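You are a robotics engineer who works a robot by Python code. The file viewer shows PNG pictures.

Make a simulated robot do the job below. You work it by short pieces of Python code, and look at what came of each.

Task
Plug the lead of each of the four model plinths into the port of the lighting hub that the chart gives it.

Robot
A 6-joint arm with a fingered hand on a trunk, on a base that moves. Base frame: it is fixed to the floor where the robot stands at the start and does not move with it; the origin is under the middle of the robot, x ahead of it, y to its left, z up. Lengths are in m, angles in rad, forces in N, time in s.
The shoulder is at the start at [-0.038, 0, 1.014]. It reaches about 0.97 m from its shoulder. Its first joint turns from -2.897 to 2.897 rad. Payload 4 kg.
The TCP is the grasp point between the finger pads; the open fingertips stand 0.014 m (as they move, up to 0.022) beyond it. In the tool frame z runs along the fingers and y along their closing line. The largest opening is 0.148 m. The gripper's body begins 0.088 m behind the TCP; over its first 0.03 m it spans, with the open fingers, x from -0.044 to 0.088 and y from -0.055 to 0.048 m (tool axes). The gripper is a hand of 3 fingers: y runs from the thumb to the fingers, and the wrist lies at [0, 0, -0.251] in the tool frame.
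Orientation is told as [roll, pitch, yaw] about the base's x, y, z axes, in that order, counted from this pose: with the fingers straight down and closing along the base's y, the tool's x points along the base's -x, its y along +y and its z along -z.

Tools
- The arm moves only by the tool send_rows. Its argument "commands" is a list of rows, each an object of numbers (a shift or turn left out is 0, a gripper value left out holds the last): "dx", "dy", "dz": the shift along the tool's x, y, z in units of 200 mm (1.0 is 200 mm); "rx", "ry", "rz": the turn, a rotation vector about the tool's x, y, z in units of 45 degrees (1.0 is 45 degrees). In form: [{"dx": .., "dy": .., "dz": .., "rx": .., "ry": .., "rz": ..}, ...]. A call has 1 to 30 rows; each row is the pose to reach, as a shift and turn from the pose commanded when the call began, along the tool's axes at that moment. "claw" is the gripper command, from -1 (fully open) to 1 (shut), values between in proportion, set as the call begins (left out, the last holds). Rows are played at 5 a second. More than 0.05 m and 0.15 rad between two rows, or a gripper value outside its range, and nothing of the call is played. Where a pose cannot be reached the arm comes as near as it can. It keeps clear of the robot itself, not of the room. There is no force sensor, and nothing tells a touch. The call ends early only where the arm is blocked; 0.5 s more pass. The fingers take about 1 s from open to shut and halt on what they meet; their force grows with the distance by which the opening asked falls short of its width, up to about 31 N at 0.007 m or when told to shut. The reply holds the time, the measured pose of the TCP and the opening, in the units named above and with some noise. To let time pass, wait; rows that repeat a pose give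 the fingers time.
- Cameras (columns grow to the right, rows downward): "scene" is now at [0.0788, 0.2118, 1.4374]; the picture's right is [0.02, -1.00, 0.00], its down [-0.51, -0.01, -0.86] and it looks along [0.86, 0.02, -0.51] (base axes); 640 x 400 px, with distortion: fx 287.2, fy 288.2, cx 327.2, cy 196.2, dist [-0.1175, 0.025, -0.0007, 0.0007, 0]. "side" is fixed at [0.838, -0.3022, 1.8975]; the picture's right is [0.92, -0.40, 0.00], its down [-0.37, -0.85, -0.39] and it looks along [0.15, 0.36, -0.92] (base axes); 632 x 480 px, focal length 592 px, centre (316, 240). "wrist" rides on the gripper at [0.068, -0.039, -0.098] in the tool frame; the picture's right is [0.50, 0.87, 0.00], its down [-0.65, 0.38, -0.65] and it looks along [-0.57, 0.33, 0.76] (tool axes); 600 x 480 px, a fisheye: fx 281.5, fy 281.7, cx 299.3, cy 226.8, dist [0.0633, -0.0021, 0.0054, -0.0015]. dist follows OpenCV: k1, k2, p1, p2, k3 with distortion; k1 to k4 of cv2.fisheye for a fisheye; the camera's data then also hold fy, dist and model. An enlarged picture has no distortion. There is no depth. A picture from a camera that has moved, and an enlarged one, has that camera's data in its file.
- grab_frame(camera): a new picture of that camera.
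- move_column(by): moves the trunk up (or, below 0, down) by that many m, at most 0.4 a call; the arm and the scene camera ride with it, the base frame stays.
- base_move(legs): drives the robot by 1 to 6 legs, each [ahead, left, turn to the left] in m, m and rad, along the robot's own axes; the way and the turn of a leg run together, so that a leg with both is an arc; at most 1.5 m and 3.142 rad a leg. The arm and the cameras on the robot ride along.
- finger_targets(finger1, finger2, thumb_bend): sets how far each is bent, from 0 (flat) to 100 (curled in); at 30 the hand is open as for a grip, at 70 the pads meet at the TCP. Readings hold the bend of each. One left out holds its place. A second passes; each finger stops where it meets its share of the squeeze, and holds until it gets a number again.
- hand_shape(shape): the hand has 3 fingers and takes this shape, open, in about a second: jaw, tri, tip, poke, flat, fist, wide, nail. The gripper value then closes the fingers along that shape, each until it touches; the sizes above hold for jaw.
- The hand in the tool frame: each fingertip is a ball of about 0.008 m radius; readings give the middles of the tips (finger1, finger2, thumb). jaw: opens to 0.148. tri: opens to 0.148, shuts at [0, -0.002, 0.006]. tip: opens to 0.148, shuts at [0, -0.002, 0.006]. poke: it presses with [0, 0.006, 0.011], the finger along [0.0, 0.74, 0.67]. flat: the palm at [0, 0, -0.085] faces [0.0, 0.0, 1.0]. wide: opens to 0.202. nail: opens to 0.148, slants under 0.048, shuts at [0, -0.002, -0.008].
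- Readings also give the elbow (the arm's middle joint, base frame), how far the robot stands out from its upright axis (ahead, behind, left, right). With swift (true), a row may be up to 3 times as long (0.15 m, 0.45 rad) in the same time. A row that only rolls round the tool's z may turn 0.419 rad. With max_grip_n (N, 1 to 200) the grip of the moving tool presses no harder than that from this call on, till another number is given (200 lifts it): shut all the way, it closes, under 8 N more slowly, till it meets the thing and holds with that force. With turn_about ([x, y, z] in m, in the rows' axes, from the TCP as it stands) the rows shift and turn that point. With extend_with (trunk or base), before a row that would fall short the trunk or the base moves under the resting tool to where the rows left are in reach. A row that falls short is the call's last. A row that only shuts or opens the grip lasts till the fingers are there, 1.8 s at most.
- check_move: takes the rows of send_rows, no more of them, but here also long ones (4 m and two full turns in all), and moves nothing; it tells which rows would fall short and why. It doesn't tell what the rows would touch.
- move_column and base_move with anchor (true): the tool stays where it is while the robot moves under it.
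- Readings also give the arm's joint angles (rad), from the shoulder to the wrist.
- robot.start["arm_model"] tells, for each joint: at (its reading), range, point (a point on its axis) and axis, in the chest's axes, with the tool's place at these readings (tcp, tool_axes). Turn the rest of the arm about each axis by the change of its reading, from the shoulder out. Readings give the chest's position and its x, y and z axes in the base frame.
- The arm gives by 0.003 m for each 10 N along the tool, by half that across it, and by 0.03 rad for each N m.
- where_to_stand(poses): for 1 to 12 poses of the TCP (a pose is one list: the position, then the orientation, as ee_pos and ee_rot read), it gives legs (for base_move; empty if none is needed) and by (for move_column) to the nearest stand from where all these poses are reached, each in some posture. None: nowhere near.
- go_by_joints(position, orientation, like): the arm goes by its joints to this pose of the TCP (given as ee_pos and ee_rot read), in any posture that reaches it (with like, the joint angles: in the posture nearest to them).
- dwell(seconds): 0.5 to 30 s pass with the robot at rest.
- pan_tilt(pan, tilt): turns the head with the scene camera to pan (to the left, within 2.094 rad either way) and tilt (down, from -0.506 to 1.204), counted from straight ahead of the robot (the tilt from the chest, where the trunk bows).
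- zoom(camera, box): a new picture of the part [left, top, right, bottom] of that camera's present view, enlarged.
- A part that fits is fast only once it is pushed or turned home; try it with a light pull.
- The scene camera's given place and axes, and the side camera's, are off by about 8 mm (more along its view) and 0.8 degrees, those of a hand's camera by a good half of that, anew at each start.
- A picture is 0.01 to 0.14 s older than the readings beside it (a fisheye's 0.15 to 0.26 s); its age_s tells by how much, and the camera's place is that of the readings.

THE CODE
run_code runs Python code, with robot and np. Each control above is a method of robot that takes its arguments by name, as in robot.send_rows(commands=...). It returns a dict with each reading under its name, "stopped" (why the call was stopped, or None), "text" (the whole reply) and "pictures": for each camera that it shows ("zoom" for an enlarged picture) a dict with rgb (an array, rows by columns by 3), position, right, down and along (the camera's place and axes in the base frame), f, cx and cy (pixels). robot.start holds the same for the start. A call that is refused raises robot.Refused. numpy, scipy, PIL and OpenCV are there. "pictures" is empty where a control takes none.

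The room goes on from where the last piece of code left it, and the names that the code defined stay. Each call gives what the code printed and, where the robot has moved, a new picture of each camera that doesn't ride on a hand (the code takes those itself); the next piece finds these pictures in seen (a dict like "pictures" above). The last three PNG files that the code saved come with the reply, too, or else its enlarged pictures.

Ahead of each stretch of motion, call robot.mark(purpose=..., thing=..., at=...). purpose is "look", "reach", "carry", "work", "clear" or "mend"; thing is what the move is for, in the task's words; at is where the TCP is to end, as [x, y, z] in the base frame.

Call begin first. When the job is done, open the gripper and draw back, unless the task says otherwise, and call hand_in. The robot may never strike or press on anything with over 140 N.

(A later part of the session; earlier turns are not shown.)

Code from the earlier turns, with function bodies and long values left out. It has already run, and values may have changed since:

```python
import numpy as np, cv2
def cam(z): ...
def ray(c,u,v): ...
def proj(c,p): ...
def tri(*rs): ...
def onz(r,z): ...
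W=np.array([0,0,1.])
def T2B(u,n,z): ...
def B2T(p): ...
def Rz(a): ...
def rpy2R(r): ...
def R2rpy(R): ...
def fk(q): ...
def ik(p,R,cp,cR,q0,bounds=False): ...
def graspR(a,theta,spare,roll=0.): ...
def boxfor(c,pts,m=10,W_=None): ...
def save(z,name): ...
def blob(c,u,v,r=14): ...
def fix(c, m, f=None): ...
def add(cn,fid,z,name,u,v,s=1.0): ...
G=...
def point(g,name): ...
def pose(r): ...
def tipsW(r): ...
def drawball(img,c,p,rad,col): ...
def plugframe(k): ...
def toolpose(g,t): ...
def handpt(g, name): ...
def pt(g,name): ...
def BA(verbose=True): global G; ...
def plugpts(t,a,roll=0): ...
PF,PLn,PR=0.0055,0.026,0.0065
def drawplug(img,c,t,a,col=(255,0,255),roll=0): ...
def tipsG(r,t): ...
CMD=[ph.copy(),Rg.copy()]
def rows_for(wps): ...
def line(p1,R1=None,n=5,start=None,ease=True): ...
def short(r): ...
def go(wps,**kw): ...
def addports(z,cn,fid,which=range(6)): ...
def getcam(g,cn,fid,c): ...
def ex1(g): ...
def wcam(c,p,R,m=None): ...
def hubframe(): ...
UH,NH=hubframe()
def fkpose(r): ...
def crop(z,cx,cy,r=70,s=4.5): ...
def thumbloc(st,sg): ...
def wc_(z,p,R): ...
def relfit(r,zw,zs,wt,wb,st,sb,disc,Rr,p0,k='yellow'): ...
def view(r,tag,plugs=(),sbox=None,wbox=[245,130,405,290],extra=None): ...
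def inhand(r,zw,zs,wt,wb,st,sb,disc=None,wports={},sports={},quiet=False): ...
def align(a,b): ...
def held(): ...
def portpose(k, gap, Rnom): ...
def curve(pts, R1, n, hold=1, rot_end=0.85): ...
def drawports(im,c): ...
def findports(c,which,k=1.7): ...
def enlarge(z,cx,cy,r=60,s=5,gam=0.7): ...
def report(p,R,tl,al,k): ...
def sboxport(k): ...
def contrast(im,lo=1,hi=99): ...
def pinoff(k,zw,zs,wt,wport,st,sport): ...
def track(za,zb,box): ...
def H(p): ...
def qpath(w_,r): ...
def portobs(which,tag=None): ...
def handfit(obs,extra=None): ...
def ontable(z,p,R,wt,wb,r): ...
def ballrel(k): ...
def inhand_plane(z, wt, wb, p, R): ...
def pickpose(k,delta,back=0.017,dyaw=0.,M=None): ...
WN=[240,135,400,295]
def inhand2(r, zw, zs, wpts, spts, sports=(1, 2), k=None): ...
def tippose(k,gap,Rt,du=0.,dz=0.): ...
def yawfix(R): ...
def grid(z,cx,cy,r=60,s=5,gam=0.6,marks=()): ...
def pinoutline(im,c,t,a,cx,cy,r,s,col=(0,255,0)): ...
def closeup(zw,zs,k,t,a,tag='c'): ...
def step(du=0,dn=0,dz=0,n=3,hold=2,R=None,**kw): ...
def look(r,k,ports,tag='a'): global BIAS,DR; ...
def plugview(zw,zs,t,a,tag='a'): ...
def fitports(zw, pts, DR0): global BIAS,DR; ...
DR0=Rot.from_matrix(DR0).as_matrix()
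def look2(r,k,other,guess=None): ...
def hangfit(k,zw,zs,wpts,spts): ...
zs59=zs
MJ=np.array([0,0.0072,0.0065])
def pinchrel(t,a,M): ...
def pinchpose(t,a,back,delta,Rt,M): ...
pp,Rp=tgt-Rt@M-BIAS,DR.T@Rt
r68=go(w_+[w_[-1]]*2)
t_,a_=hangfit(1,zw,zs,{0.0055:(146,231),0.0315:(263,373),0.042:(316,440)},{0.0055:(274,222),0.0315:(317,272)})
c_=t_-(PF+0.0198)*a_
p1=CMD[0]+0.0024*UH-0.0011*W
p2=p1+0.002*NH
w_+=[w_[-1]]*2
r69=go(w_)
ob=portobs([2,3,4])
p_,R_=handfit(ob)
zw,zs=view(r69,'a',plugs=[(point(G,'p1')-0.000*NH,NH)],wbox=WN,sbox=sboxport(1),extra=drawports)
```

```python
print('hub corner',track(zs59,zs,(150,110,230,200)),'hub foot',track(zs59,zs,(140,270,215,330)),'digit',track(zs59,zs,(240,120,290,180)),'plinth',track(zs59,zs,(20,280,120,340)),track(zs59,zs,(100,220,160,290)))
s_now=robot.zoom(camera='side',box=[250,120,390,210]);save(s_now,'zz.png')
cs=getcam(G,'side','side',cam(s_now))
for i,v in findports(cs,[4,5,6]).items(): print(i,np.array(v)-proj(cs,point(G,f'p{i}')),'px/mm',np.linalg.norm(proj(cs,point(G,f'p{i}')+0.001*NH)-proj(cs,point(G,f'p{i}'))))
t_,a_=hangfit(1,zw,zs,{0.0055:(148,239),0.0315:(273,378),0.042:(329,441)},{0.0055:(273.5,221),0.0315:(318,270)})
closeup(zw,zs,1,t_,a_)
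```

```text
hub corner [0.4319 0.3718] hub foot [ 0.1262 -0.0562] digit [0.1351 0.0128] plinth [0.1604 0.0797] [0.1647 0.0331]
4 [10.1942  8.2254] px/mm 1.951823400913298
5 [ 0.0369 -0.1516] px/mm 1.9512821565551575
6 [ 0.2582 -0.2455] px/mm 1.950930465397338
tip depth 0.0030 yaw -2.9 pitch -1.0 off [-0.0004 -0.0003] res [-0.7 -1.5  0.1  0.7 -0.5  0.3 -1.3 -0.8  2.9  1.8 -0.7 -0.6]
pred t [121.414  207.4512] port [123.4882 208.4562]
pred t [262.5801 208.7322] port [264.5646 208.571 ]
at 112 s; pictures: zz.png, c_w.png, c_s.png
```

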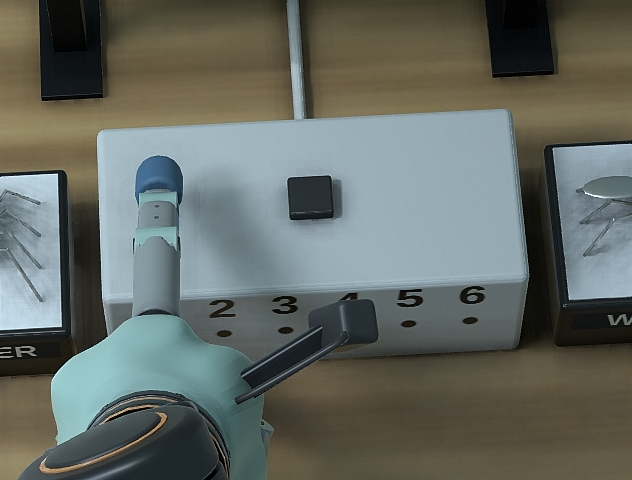

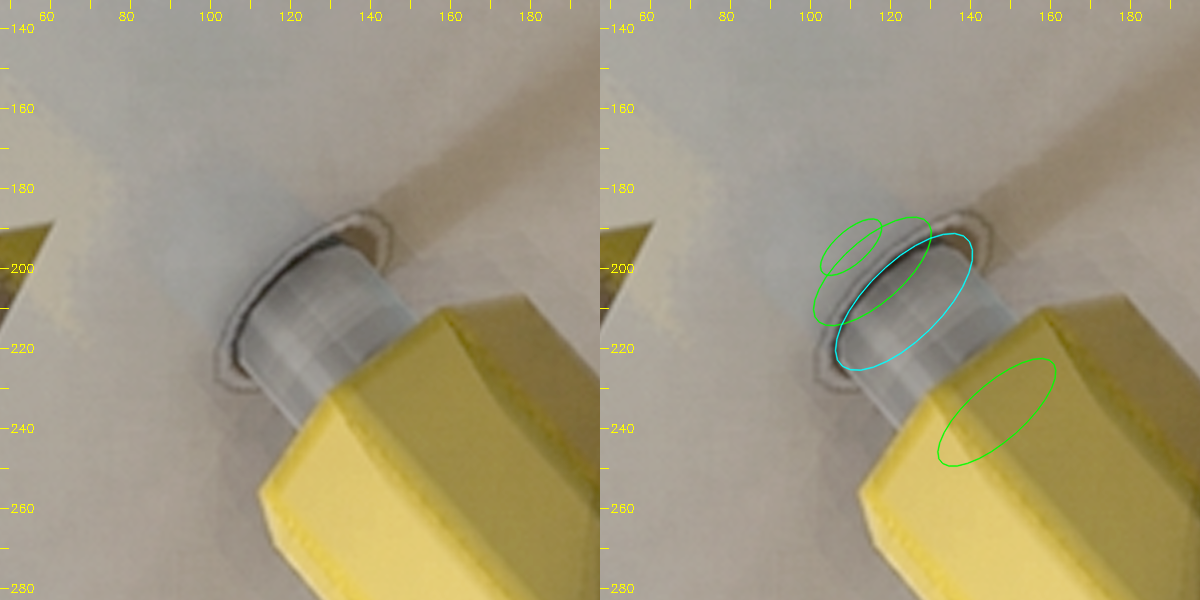

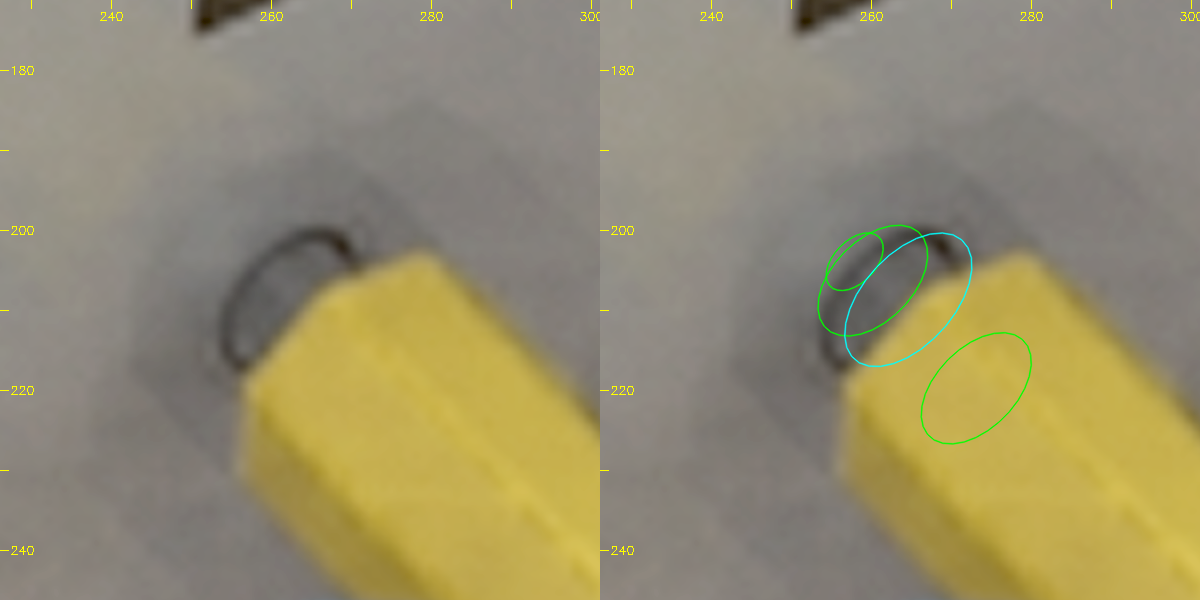

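```python
p1=CMD[0]+0.0013*UH+0.001*NH-0.0002*W;p2=p1+0.003*NH
w_=line(p1,n=2,ease=False);w_+=line(p2,n=3,start=w_[-1],ease=False);w_+=[w_[-1]]*2
r70=go(w_)
ob=portobs([2,3,4]);p_,R_=handfit(ob);BIAS=p_-CMD[0];DR=R_@CMD[1].T
zw,zs=view(r70,'a',plugs=[(point(G,'p1')+0.0055*NH,NH)],wbox=WN,sbox=sboxport(1),extra=drawports)
for t in r70['fingertips'][:2]: pinchrel(point(G,'p1')+0.0055*NH,NH,np.array(t))
```

```text
t 113.0 stop None ee-cmd [ 0.0001 -0.0016  0.0012] rot [-0.0024 -0.0012 -0.0016] bend [71.0, 63.0, 31.0] tips [[0.006, 0.0029, 0.0043], [-0.0153, 0.0082, 0.0099]] q [-0.073, 0.709, 0.0, 1.328, 0.845, 0.405, 1.925]
hand shift (u,n,z) [0.0004 0.0005 0.0004] +- [0.0001 0.0002 0.0002] rot [-0.0001 -0.0002 -0.0002] res [ 0.1 -0.2 -0.2  0.2  0.1 -0.1]
pinch: right 0.0100 fwd -0.0201 up 0.0051
pinch: right -0.0112 fwd -0.0199 up -0.0027
at 113 s; pictures: scene, side, a_w.png, a_s.png
```

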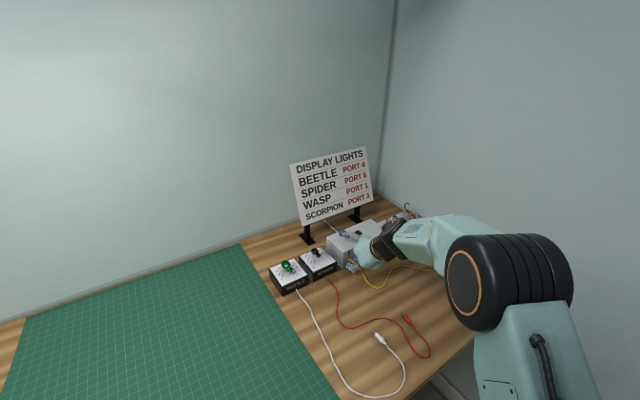

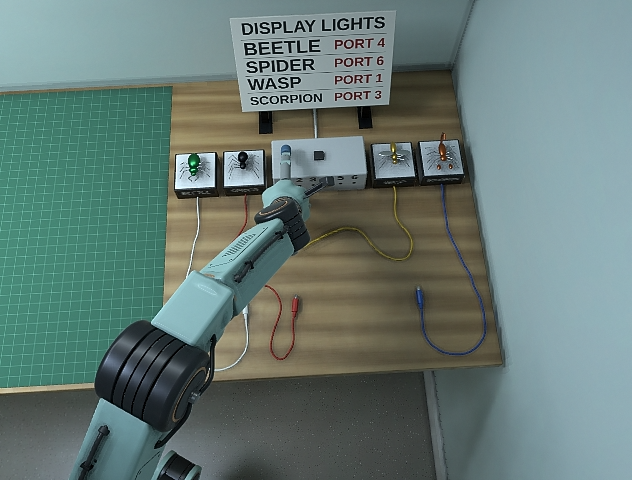

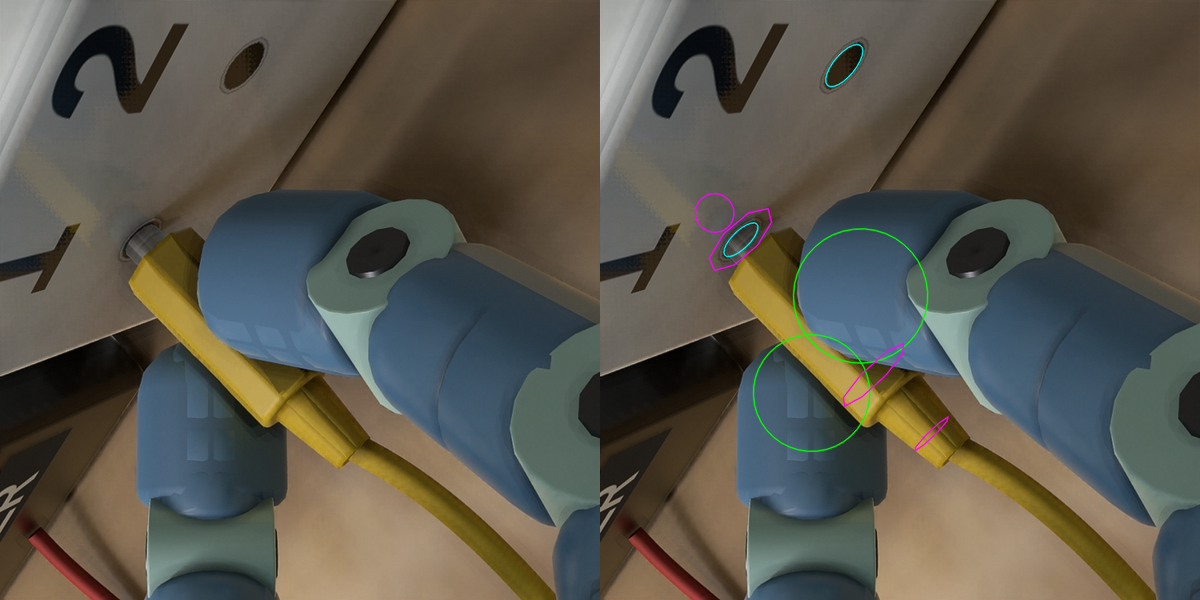

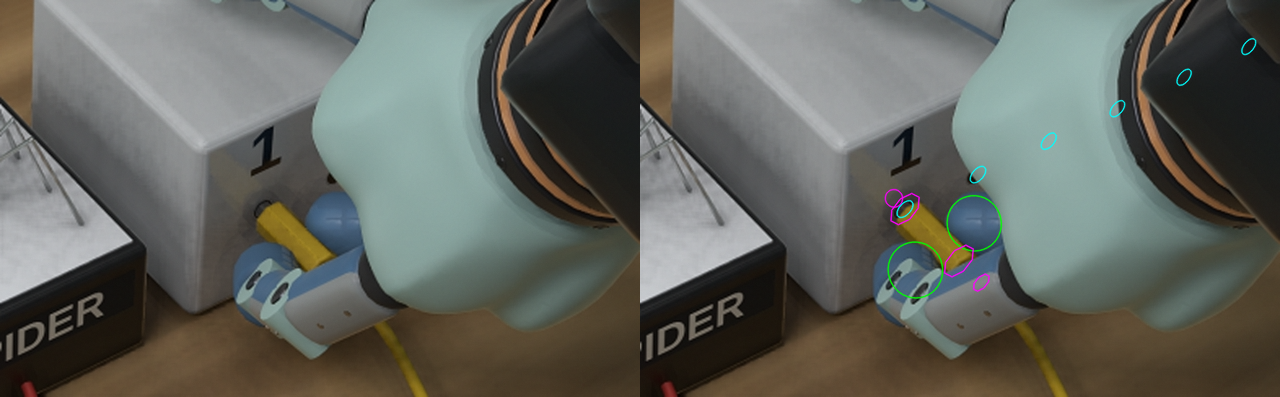

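```python
r71=robot.finger_targets(finger1=63,finger2=63);short(r71)
ob=portobs([2,3,4]);p_,R_=handfit(ob);BIAS=p_-CMD[0];DR=R_@CMD[1].T
zw,zs=view(r71,'a',plugs=[(point(G,'p1')+0.001*NH,NH)],wbox=WN,sbox=sboxport(1),extra=drawports)
pinchrel(point(G,'p1')+0.001*NH,NH,MJ)
```

```text
t 114.1 stop None ee-cmd [ 0.0019  0.0005 -0.0006] rot [-0.0011 -0.0006 -0.0016] bend [63.0, 63.0, 31.0] tips [[0.0176, 0.0104, 0.0057], [-0.0177, 0.0118, 0.0057]] q [-0.075, 0.712, 0.0, 1.325, 0.848, 0.403, 1.923]
hand shift (u,n,z) [-0.0003  0.0017 -0.0016] +- [0.0001 0.0002 0.0002] rot [ 0.      0.0001 -0.0005] res [ 0.  -0.2 -0.1  0.2  0.1 -0. ]
pinch: right 0.0037 fwd -0.0155 up -0.0010
at 114 s; pictures: scene, side, a_w.png, a_s.png
```

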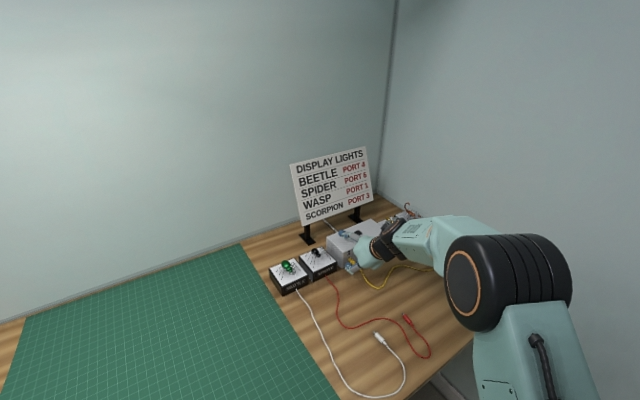

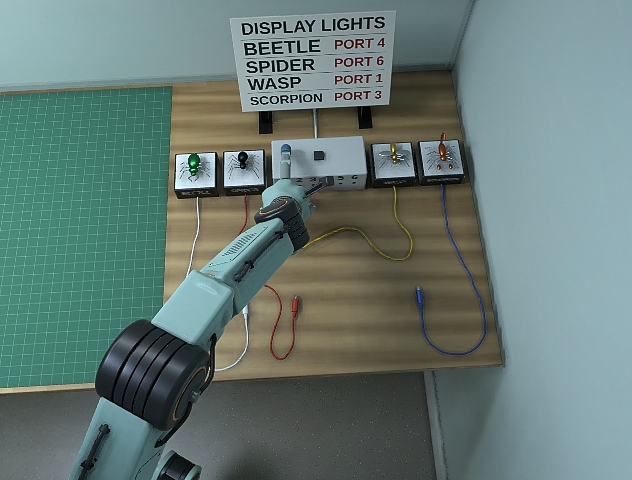

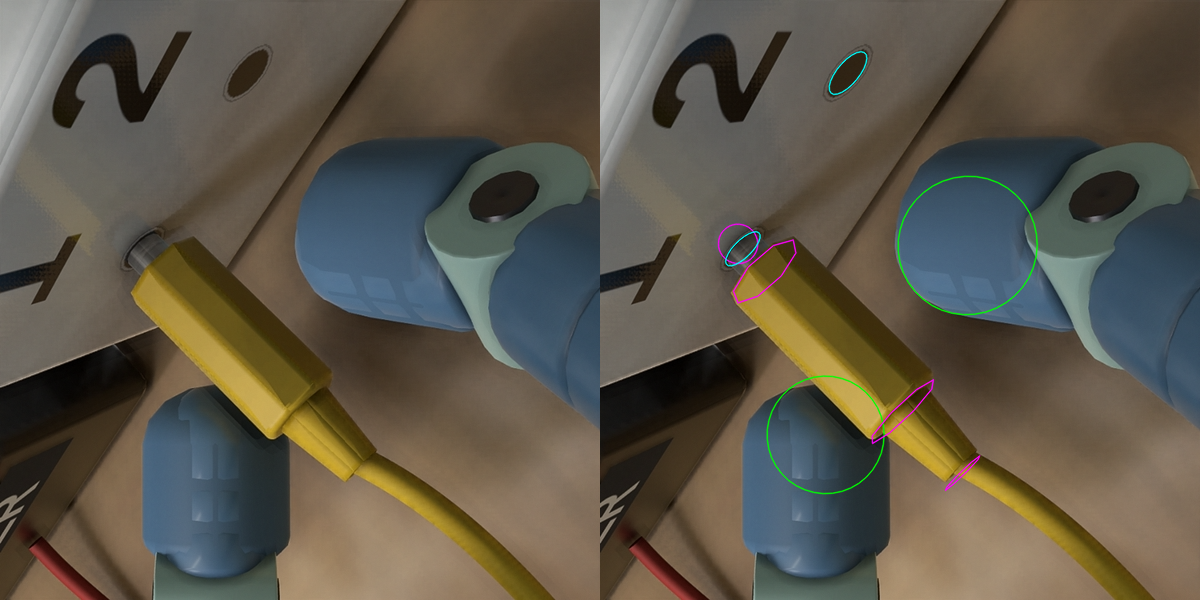

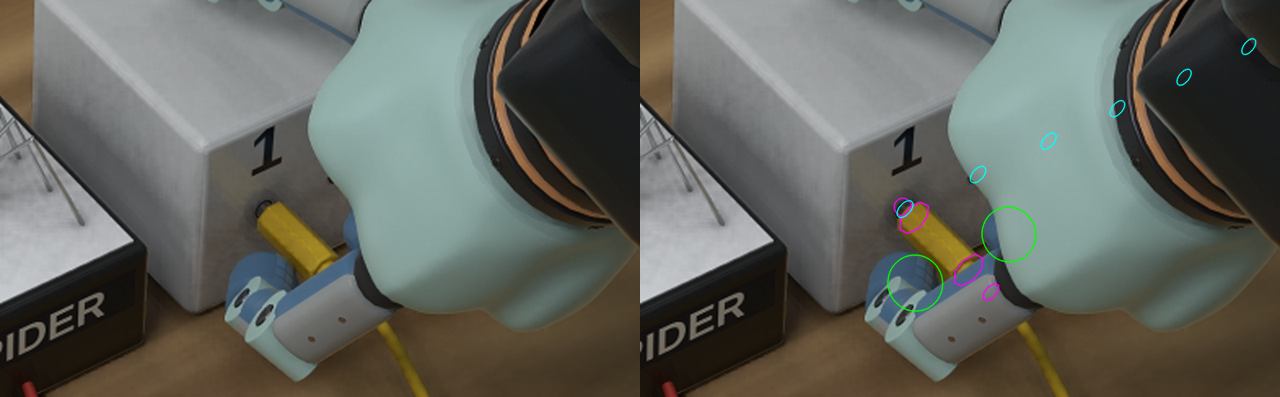

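```python
t_=point(G,'p1')+0.0013*NH;a_=NH
Rt=Rz(0.03)@DR@CMD[1]
print('tool x',Rt[:,0]@np.c_[UH,NH,W])
MP=np.array([0,0.0055,0.006])
pp,Rp=pinchpose(t_,a_,0.0335,-0.0005,Rt,MP)
robot.mark(purpose='reach',thing='shoulder of the Wasp plug (yellow)',at=[float(x) for x in pp])
w_=line(pp,Rp,4);r72=go(w_+[w_[-1]]*2)
ob=portobs([2,3,4]);p_,R_=handfit(ob);BIAS=p_-CMD[0];DR=R_@CMD[1].T
zw,zs=view(r72,'a',plugs=[(t_,a_)],wbox=WN,sbox=sboxport(1),extra=drawports)
pinchrel(t_,a_,MP)
```

```text
tool x [1.     0.0022 0.0048]
t 115.4 stop None ee-cmd [-0.0001 -0.0004  0.0002] rot [ 0.0028 -0.0022  0.0014] bend [63.0, 63.0, 31.0] tips [[0.0176, 0.0104, 0.0057], [-0.0172, 0.0093, 0.0059]] q [-0.058, 0.674, 0.0, 1.407, 0.96, 0.405, 1.772]
hand shift (u,n,z) [0. 0. 0.] +- [0.003 0.003 0.003] rot [0. 0. 0.] res []
pinch: right -0.0000 fwd -0.0335 up -0.0005
at 115 s; pictures: scene, side, a_w.png, a_s.png
```

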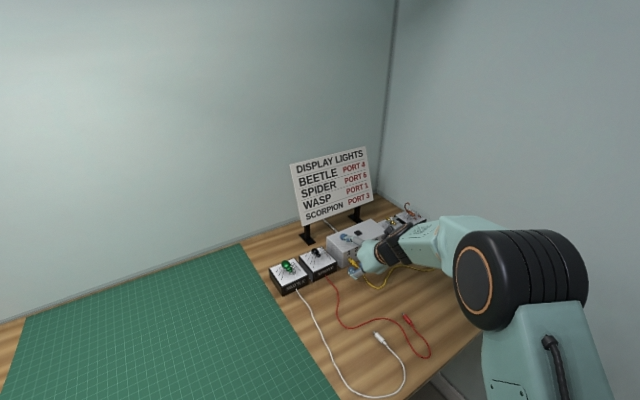

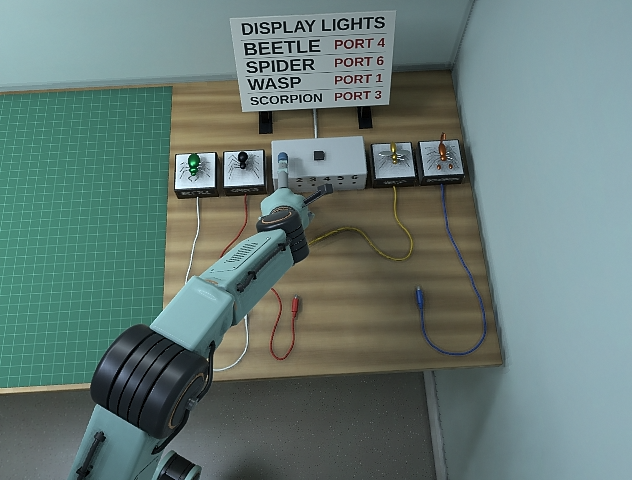

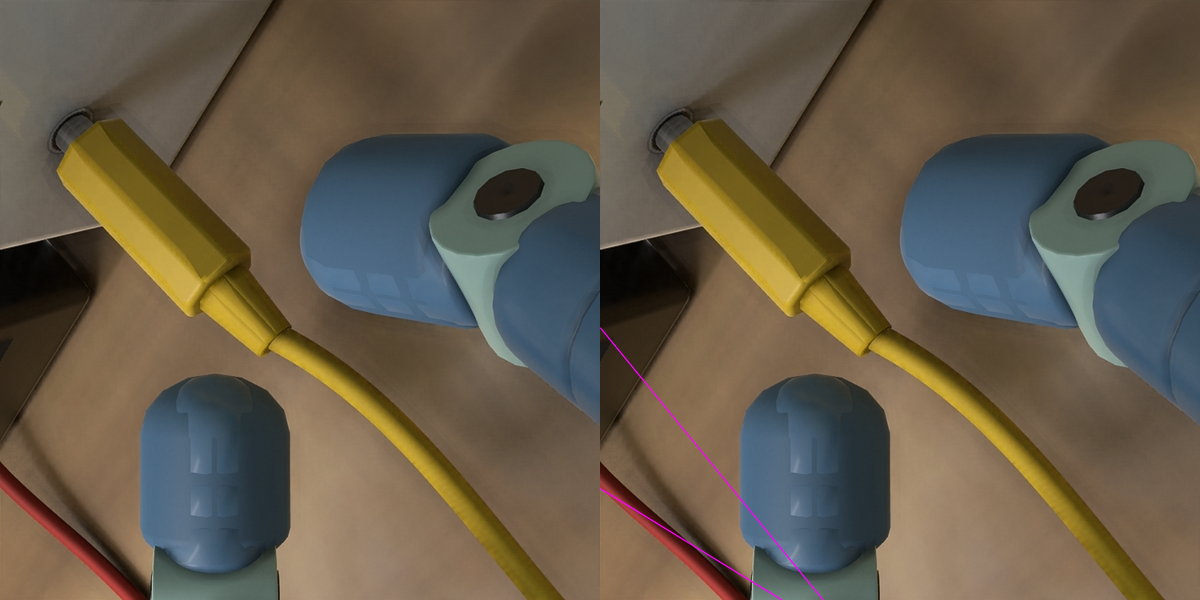

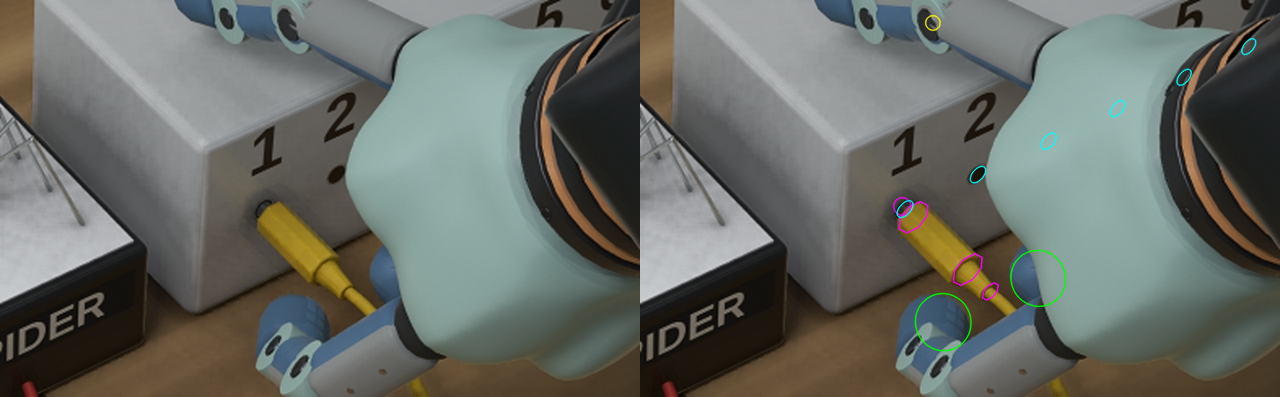

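```python
MSH=MP.copy();MP=np.array([0.068,-0.039,-0.098])
ob=portobs([2,3,4]);p_,R_=handfit(ob);BIAS=p_-CMD[0];DR=R_@CMD[1].T
zw,zs=view(r72,'a',plugs=[(t_,a_)],wbox=WN,sbox=sboxport(1),extra=drawports)
pinchrel(t_,a_,MSH)
```

```text
hand shift (u,n,z) [-0.0004  0.0005  0.0007] +- [0.0001 0.0003 0.0004] rot [ 0.0002  0.0004 -0.0006] res [-0.3 -0.1  0.2  0.1]
pinch: right -0.0004 fwd -0.0329 up 0.0002
at 115 s; pictures: a_w.png, a_s.png
```

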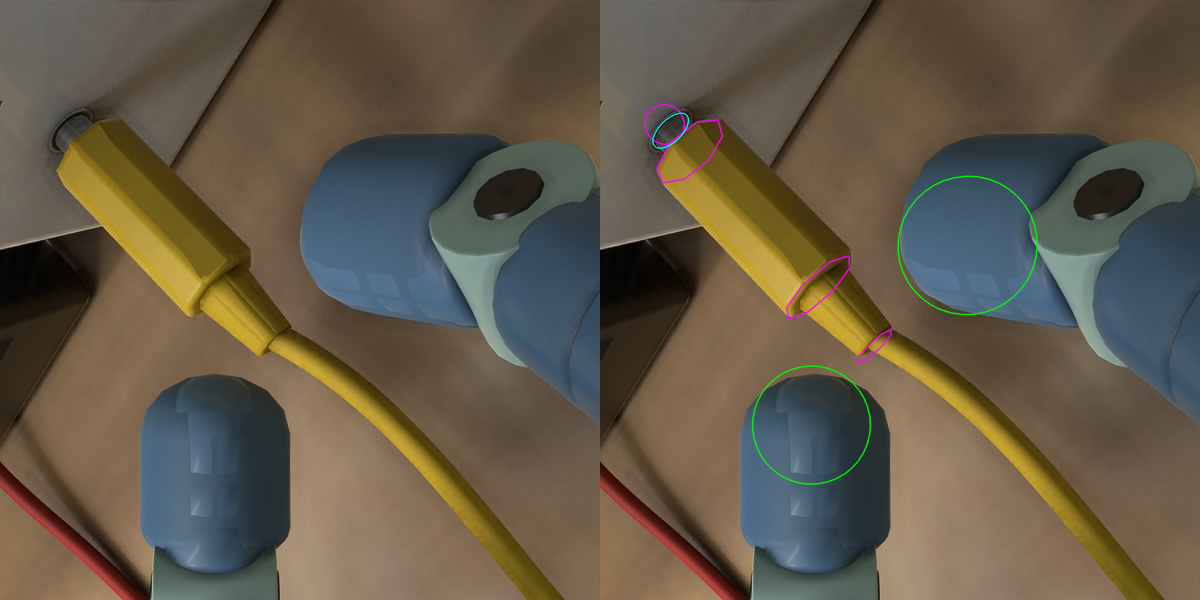

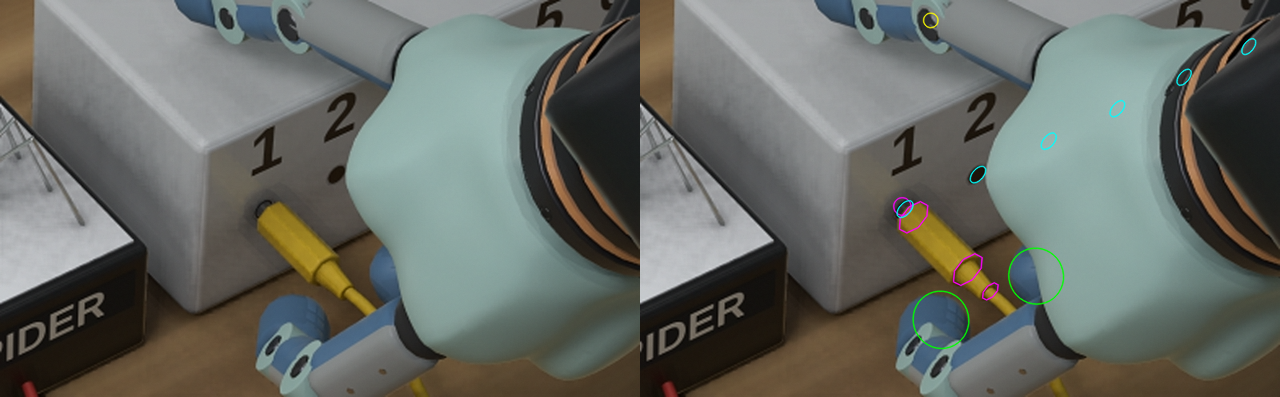

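```python
r73=robot.finger_targets(finger1=68.5,finger2=68.5);short(r73)
robot.mark(purpose='work',thing='plug of the Wasp lead (yellow), pushed home in port 1',at=[float(x) for x in CMD[0]+0.010*NH])
r74=step(0.0003,0.007,-0.0008,n=5)
ob=portobs([2,3,4]);p_,R_=handfit(ob);BIAS=p_-CMD[0];DR=R_@CMD[1].T
HOME=lambda k:(point(G,f'p{k}')+PF*NH,NH)
zw,zs=view(r74,'a',plugs=[HOME(1)],wbox=WN,sbox=sboxport(1),extra=drawports)
for t in r74['fingertips'][:2]: pinchrel(*HOME(1),np.array(t))
print('bias',BIAS@np.c_[UH,NH,W])
```

```text
t 116.3 stop None ee-cmd [-0.0001 -0.0004  0.0001] rot [ 0.0018 -0.0018  0.0004] bend [67.0, 68.0, 31.0] tips [[0.0111, 0.0065, 0.0063], [-0.01, 0.0055, 0.0062]] q [-0.058, 0.674, 0.0, 1.405, 0.958, 0.407, 1.773]
t 117.8 stop None ee-cmd [-0.0001 -0.0026  0.0007] rot [-0.0001 -0.0011  0.0004] bend [68.0, 68.0, 31.0] tips [[0.0112, 0.0052, 0.0059], [-0.01, 0.0055, 0.0062]] q [-0.061, 0.686, 0.0, 1.384, 0.935, 0.41, 1.799]
hand shift (u,n,z) [-0.0002 -0.0031 -0.0009] +- [0.0001 0.0003 0.0004] rot [-0.0002 -0.0003  0.0005] res [ 0.2  0.2 -0.2 -0.1]
pinch: right 0.0109 fwd -0.0330 up -0.0012
pinch: right -0.0103 fwd -0.0331 up -0.0017
bias [ 0.     -0.0018 -0.0022]
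at 118 s; pictures: scene, side, a_w.png, a_s.png
```

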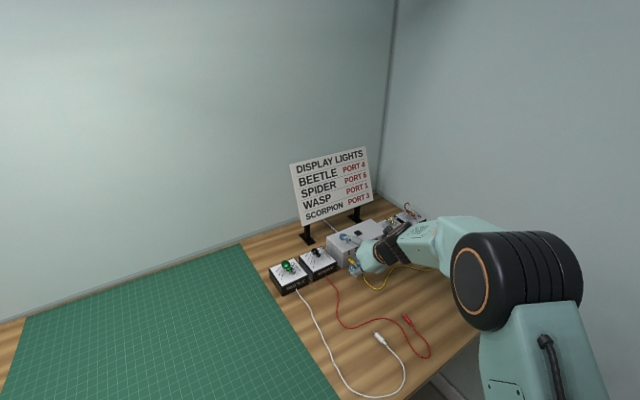

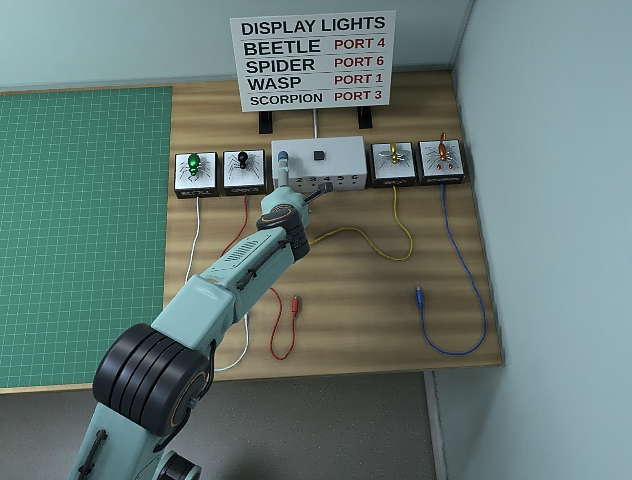

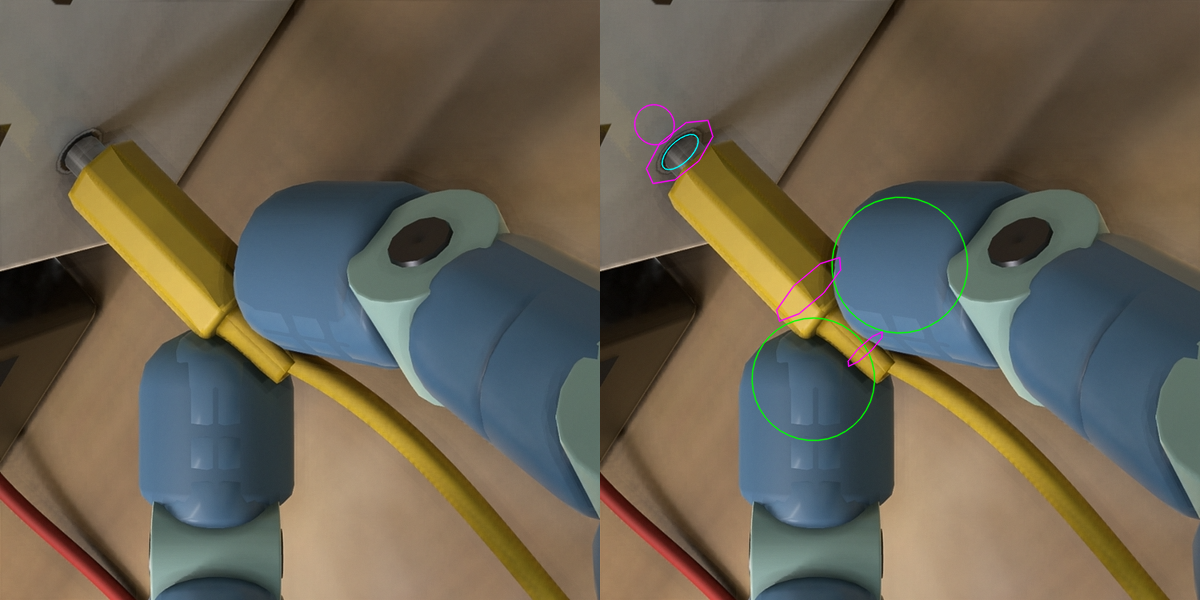

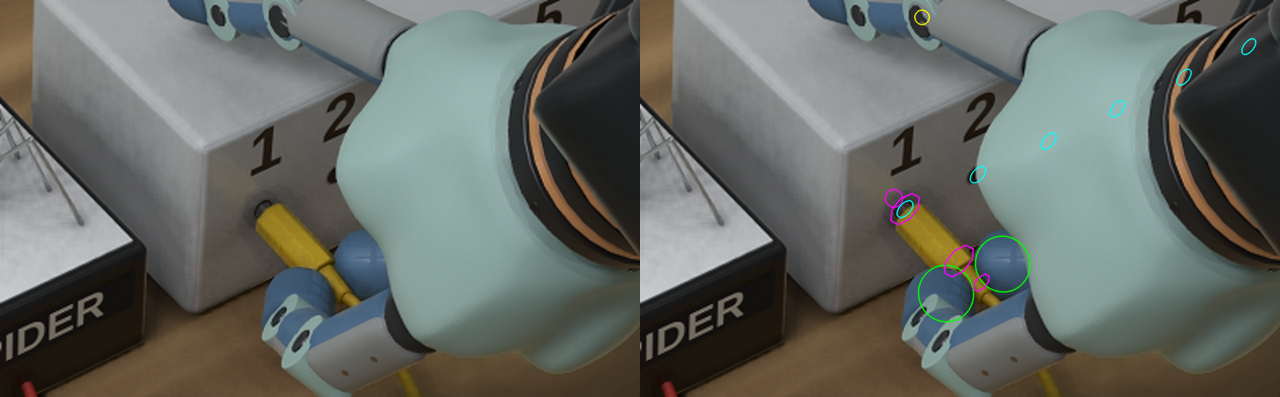

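```python
def axisfit(k,zw,zs,wpts,spts):
    return hangfit(k,zw,zs,wpts,spts)
t_,a_=hangfit(1,zw,zs,{0.0055:(102,175),0.0315:(236,303),0.042:(288,372)},{0.0055:(273,221),0.0315:(327,269),0.042:(349,296)})
closeup(zw,zs,1,t_,a_)
plugview(zw,zs,t_,a_)
c_=t_-(PF+0.032)*a_;print('axis point at pinch',H(c_)-[-0.07,0,0.8328])
```

```text
tip depth 0.0039 yaw 0.4 pitch 0.4 off [-0.     -0.0006] res [ 0.1 -1.4 -0.7  3.4  2.  -1.2 -1.1 -1.8 -0.7  1.3 -0.2 -2.2 -0.1 -1.1]
pred t [ 75.9101 144.681 ] port [ 79.8005 151.7136]
pred t [261.5213 207.2804] port [264.5646 208.571 ]
axis point at pinch [ 0.0002 -0.0361 -0.0008]
at 118 s; pictures: c_w.png, c_s.png, a_v.png
```

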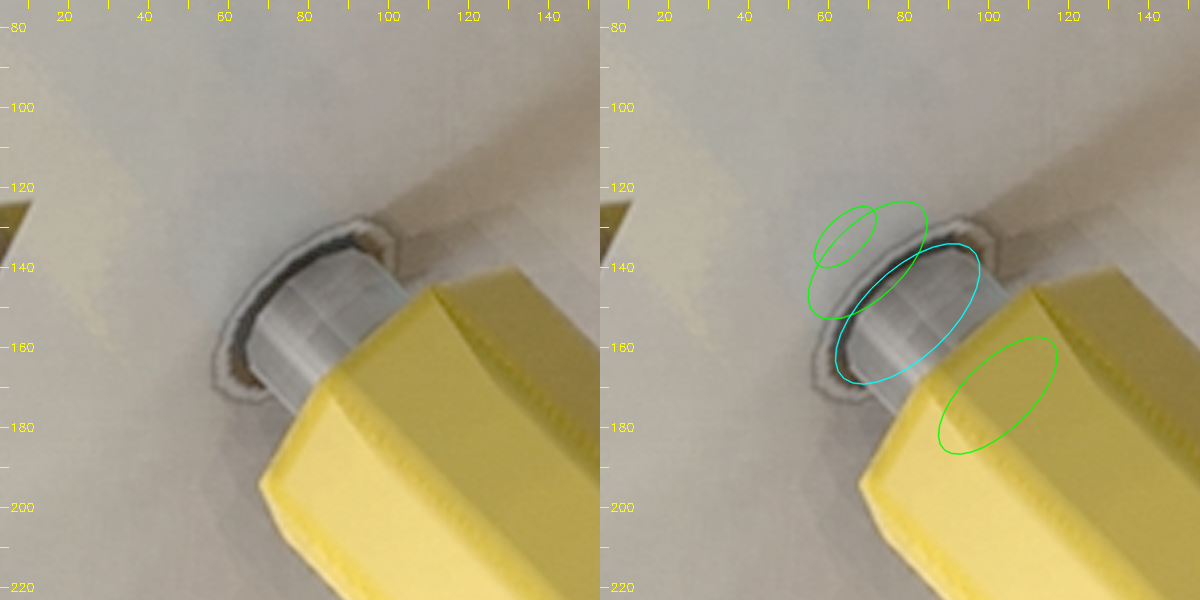

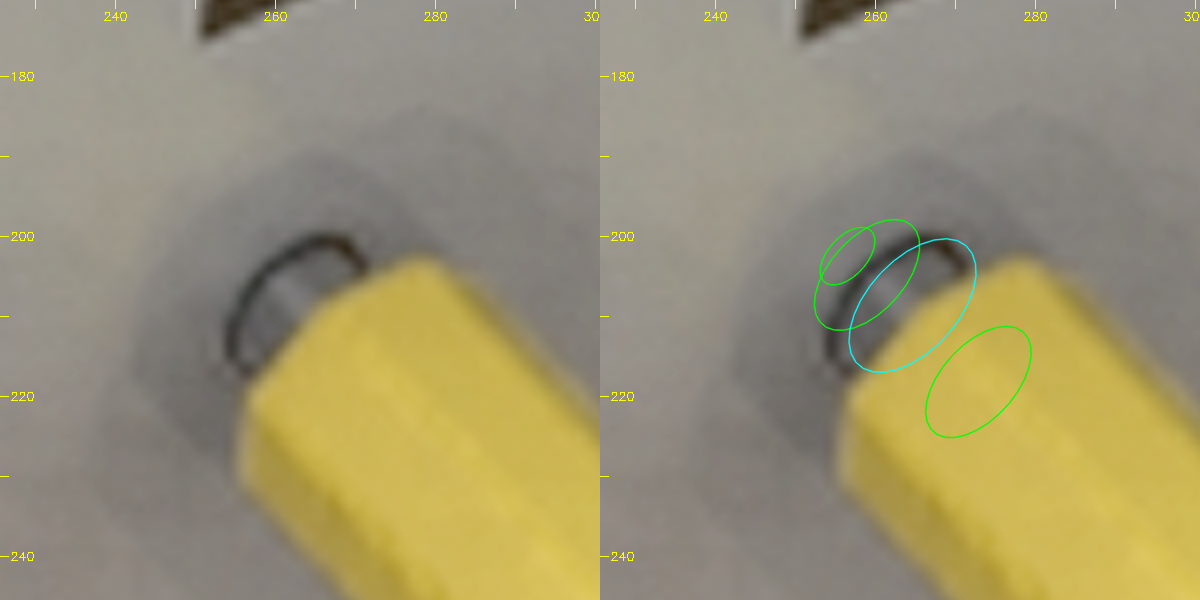

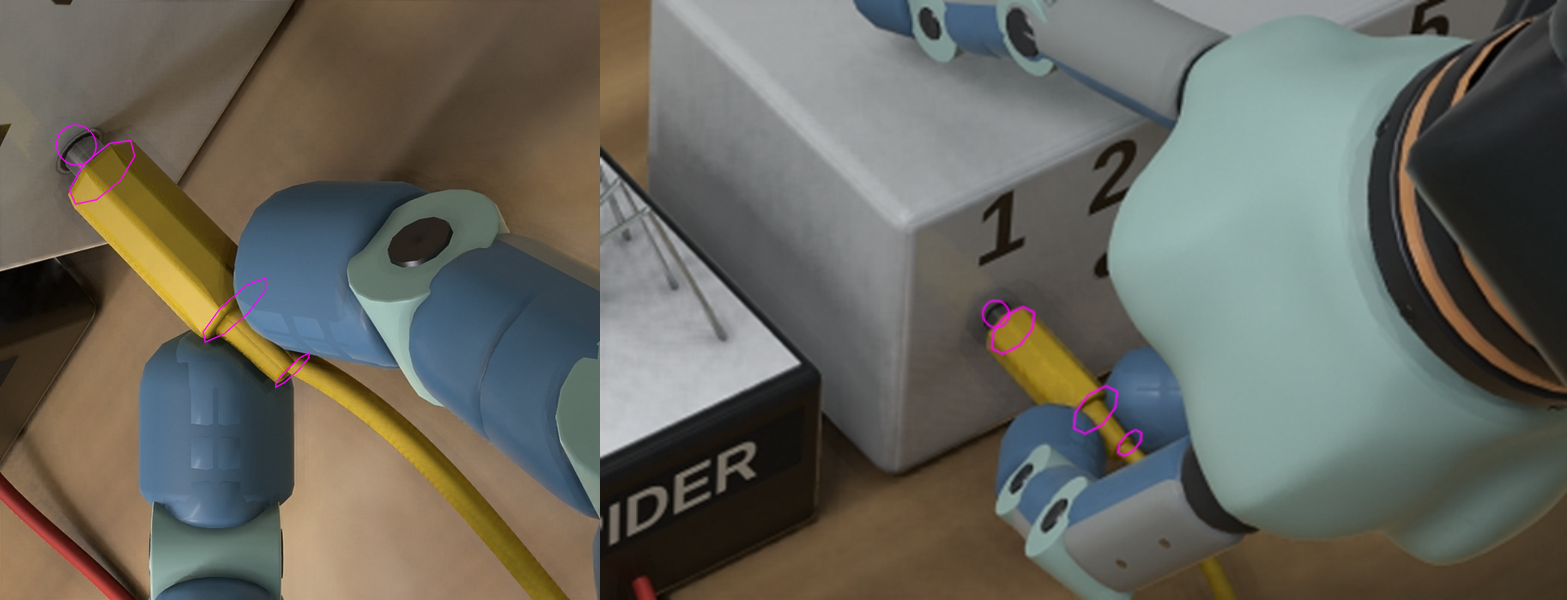

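```python
p1=CMD[0]+0.0013*W+0.0005*NH;p2=p1+0.003*NH
w_=line(p1,n=2,ease=False);w_+=line(p2,n=3,start=w_[-1],ease=False);w_+=[w_[-1]]*2
r75=go(w_)
ob=portobs([2,3,4]);p_,R_=handfit(ob);BIAS=p_-CMD[0];DR=R_@CMD[1].T
zw,zs=view(r75,'a',plugs=[HOME(1)],wbox=WN,sbox=sboxport(1),extra=drawports)
for t in r75['fingertips'][:2]: pinchrel(*HOME(1),np.array(t))
print('bias',BIAS@np.c_[UH,NH,W]);print('hub',track(zs59,zs,(150,110,230,200)))
```

```text
t 119.7 stop None ee-cmd [0.0008 0.0008 0.0018] rot [ 0.0018 -0.0018  0.0014] bend [69.0, 67.0, 31.0] tips [[0.0126, 0.0021, 0.0054], [-0.0101, 0.0079, 0.0074]] q [-0.066, 0.696, 0.0, 1.356, 0.902, 0.417, 1.838]
hand shift (u,n,z) [-0.0002  0.0044 -0.0016] +- [0.0001 0.0003 0.0004] rot [-0.0022 -0.0059  0.0118] res [ 4.1  2.3 -3.5 -2. ]
pinch: right 0.0121 fwd -0.0229 up 0.0010
pinch: right -0.0105 fwd -0.0264 up -0.0045
bias [-0.0002  0.0026 -0.0038]
hub [2.4289 0.4397]
at 120 s; pictures: scene, side, a_w.png, a_s.png
```

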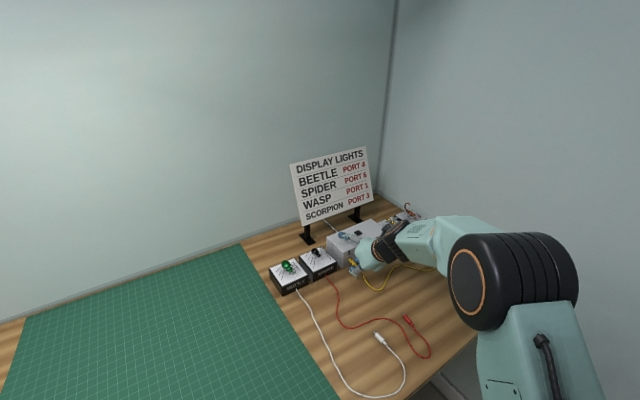

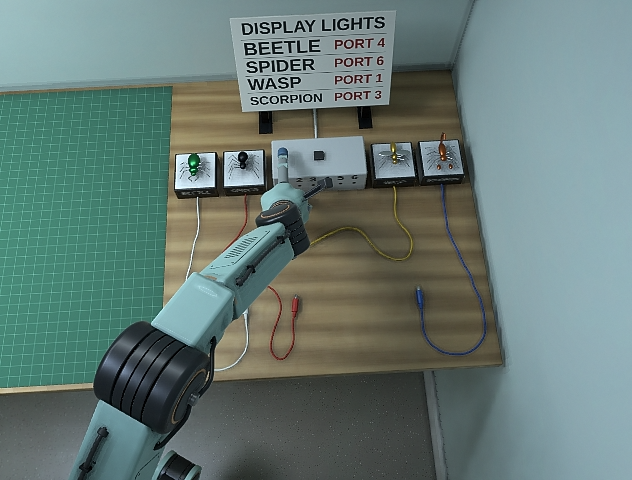

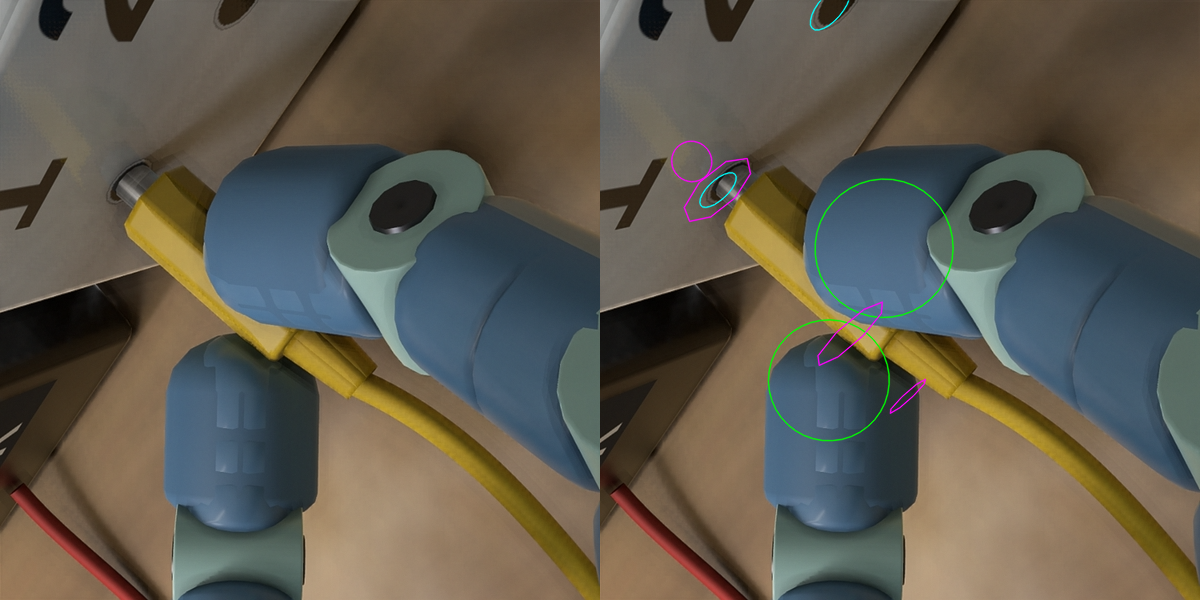

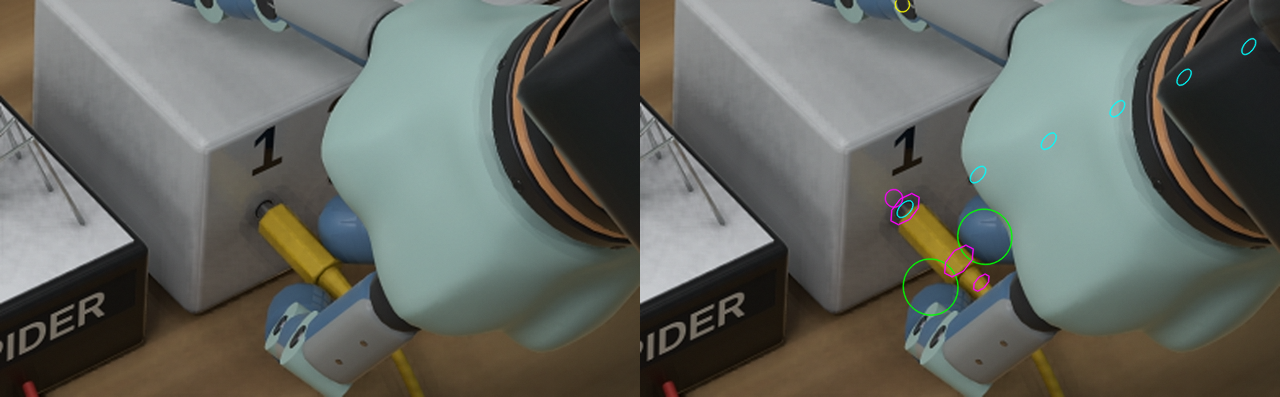

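```python
robot.mark(purpose='mend',thing='plug of the Wasp lead (yellow), fingers slid past its shoulder',at=[float(x) for x in CMD[0]-0.011*NH])
r76=robot.finger_targets(finger1=63,finger2=63);short(r76)
DR=DR0.copy();BIAS=np.c_[UH,NH,W]@np.array([0,0.001,-0.0015])
t_=point(G,'p1')+0.0014*NH;a_=NH
pp,Rp=pinchpose(t_,a_,0.0335,-0.0010,DR@CMD[1],MSH)
print((pp-CMD[0])@np.c_[UH,NH,W])
w_=line(pp,Rp,3);r77=go(w_+[w_[-1]]*2,max_grip_n=20)
ob=portobs([2,3,4],'a');p_,R_=handfit(ob);BIAS=p_-CMD[0];DR=R_@CMD[1].T
zw,zs=view(r77,'a',plugs=[(t_,a_)],wbox=WN,sbox=sboxport(1),extra=drawports)
pinchrel(t_,a_,MSH);print('bias',BIAS@np.c_[UH,NH,W]);print('hub',track(zs59,zs,(150,110,230,200)))
```

```text
t 121.2 stop None ee-cmd [ 0.0012  0.0022 -0.    ] rot [ 0.0018 -0.0018  0.0004] bend [63.0, 63.0, 31.0] tips [[0.0192, 0.0093, 0.0062], [-0.0188, 0.0104, 0.0059]] q [-0.066, 0.698, 0.0, 1.356, 0.904, 0.415, 1.836]
[ 0.0003 -0.0106 -0.0015]
t 122.3 stop None ee-cmd [ 0.0009 -0.0001  0.0012] rot [ 0.0018 -0.0018  0.0004] bend [63.0, 63.0, 30.0] tips [[0.0182, 0.0112, 0.0058], [-0.0188, 0.0104, 0.0059]] q [-0.054, 0.675, 0.0, 1.405, 0.962, 0.408, 1.768]
hand shift (u,n,z) [ 0.0008 -0.0002  0.0007] +- [0.0001 0.0003 0.0004] rot [-0.     -0.0002  0.0002] res [ 0.1  0.1 -0.1 -0.1]
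pinch: right 0.0008 fwd -0.0337 up -0.0003
bias [ 0.0008  0.0008 -0.0008]
hub [2.2272 0.5568]
at 122 s; pictures: scene, side, a_p.png, a_w.png, a_s.png
```

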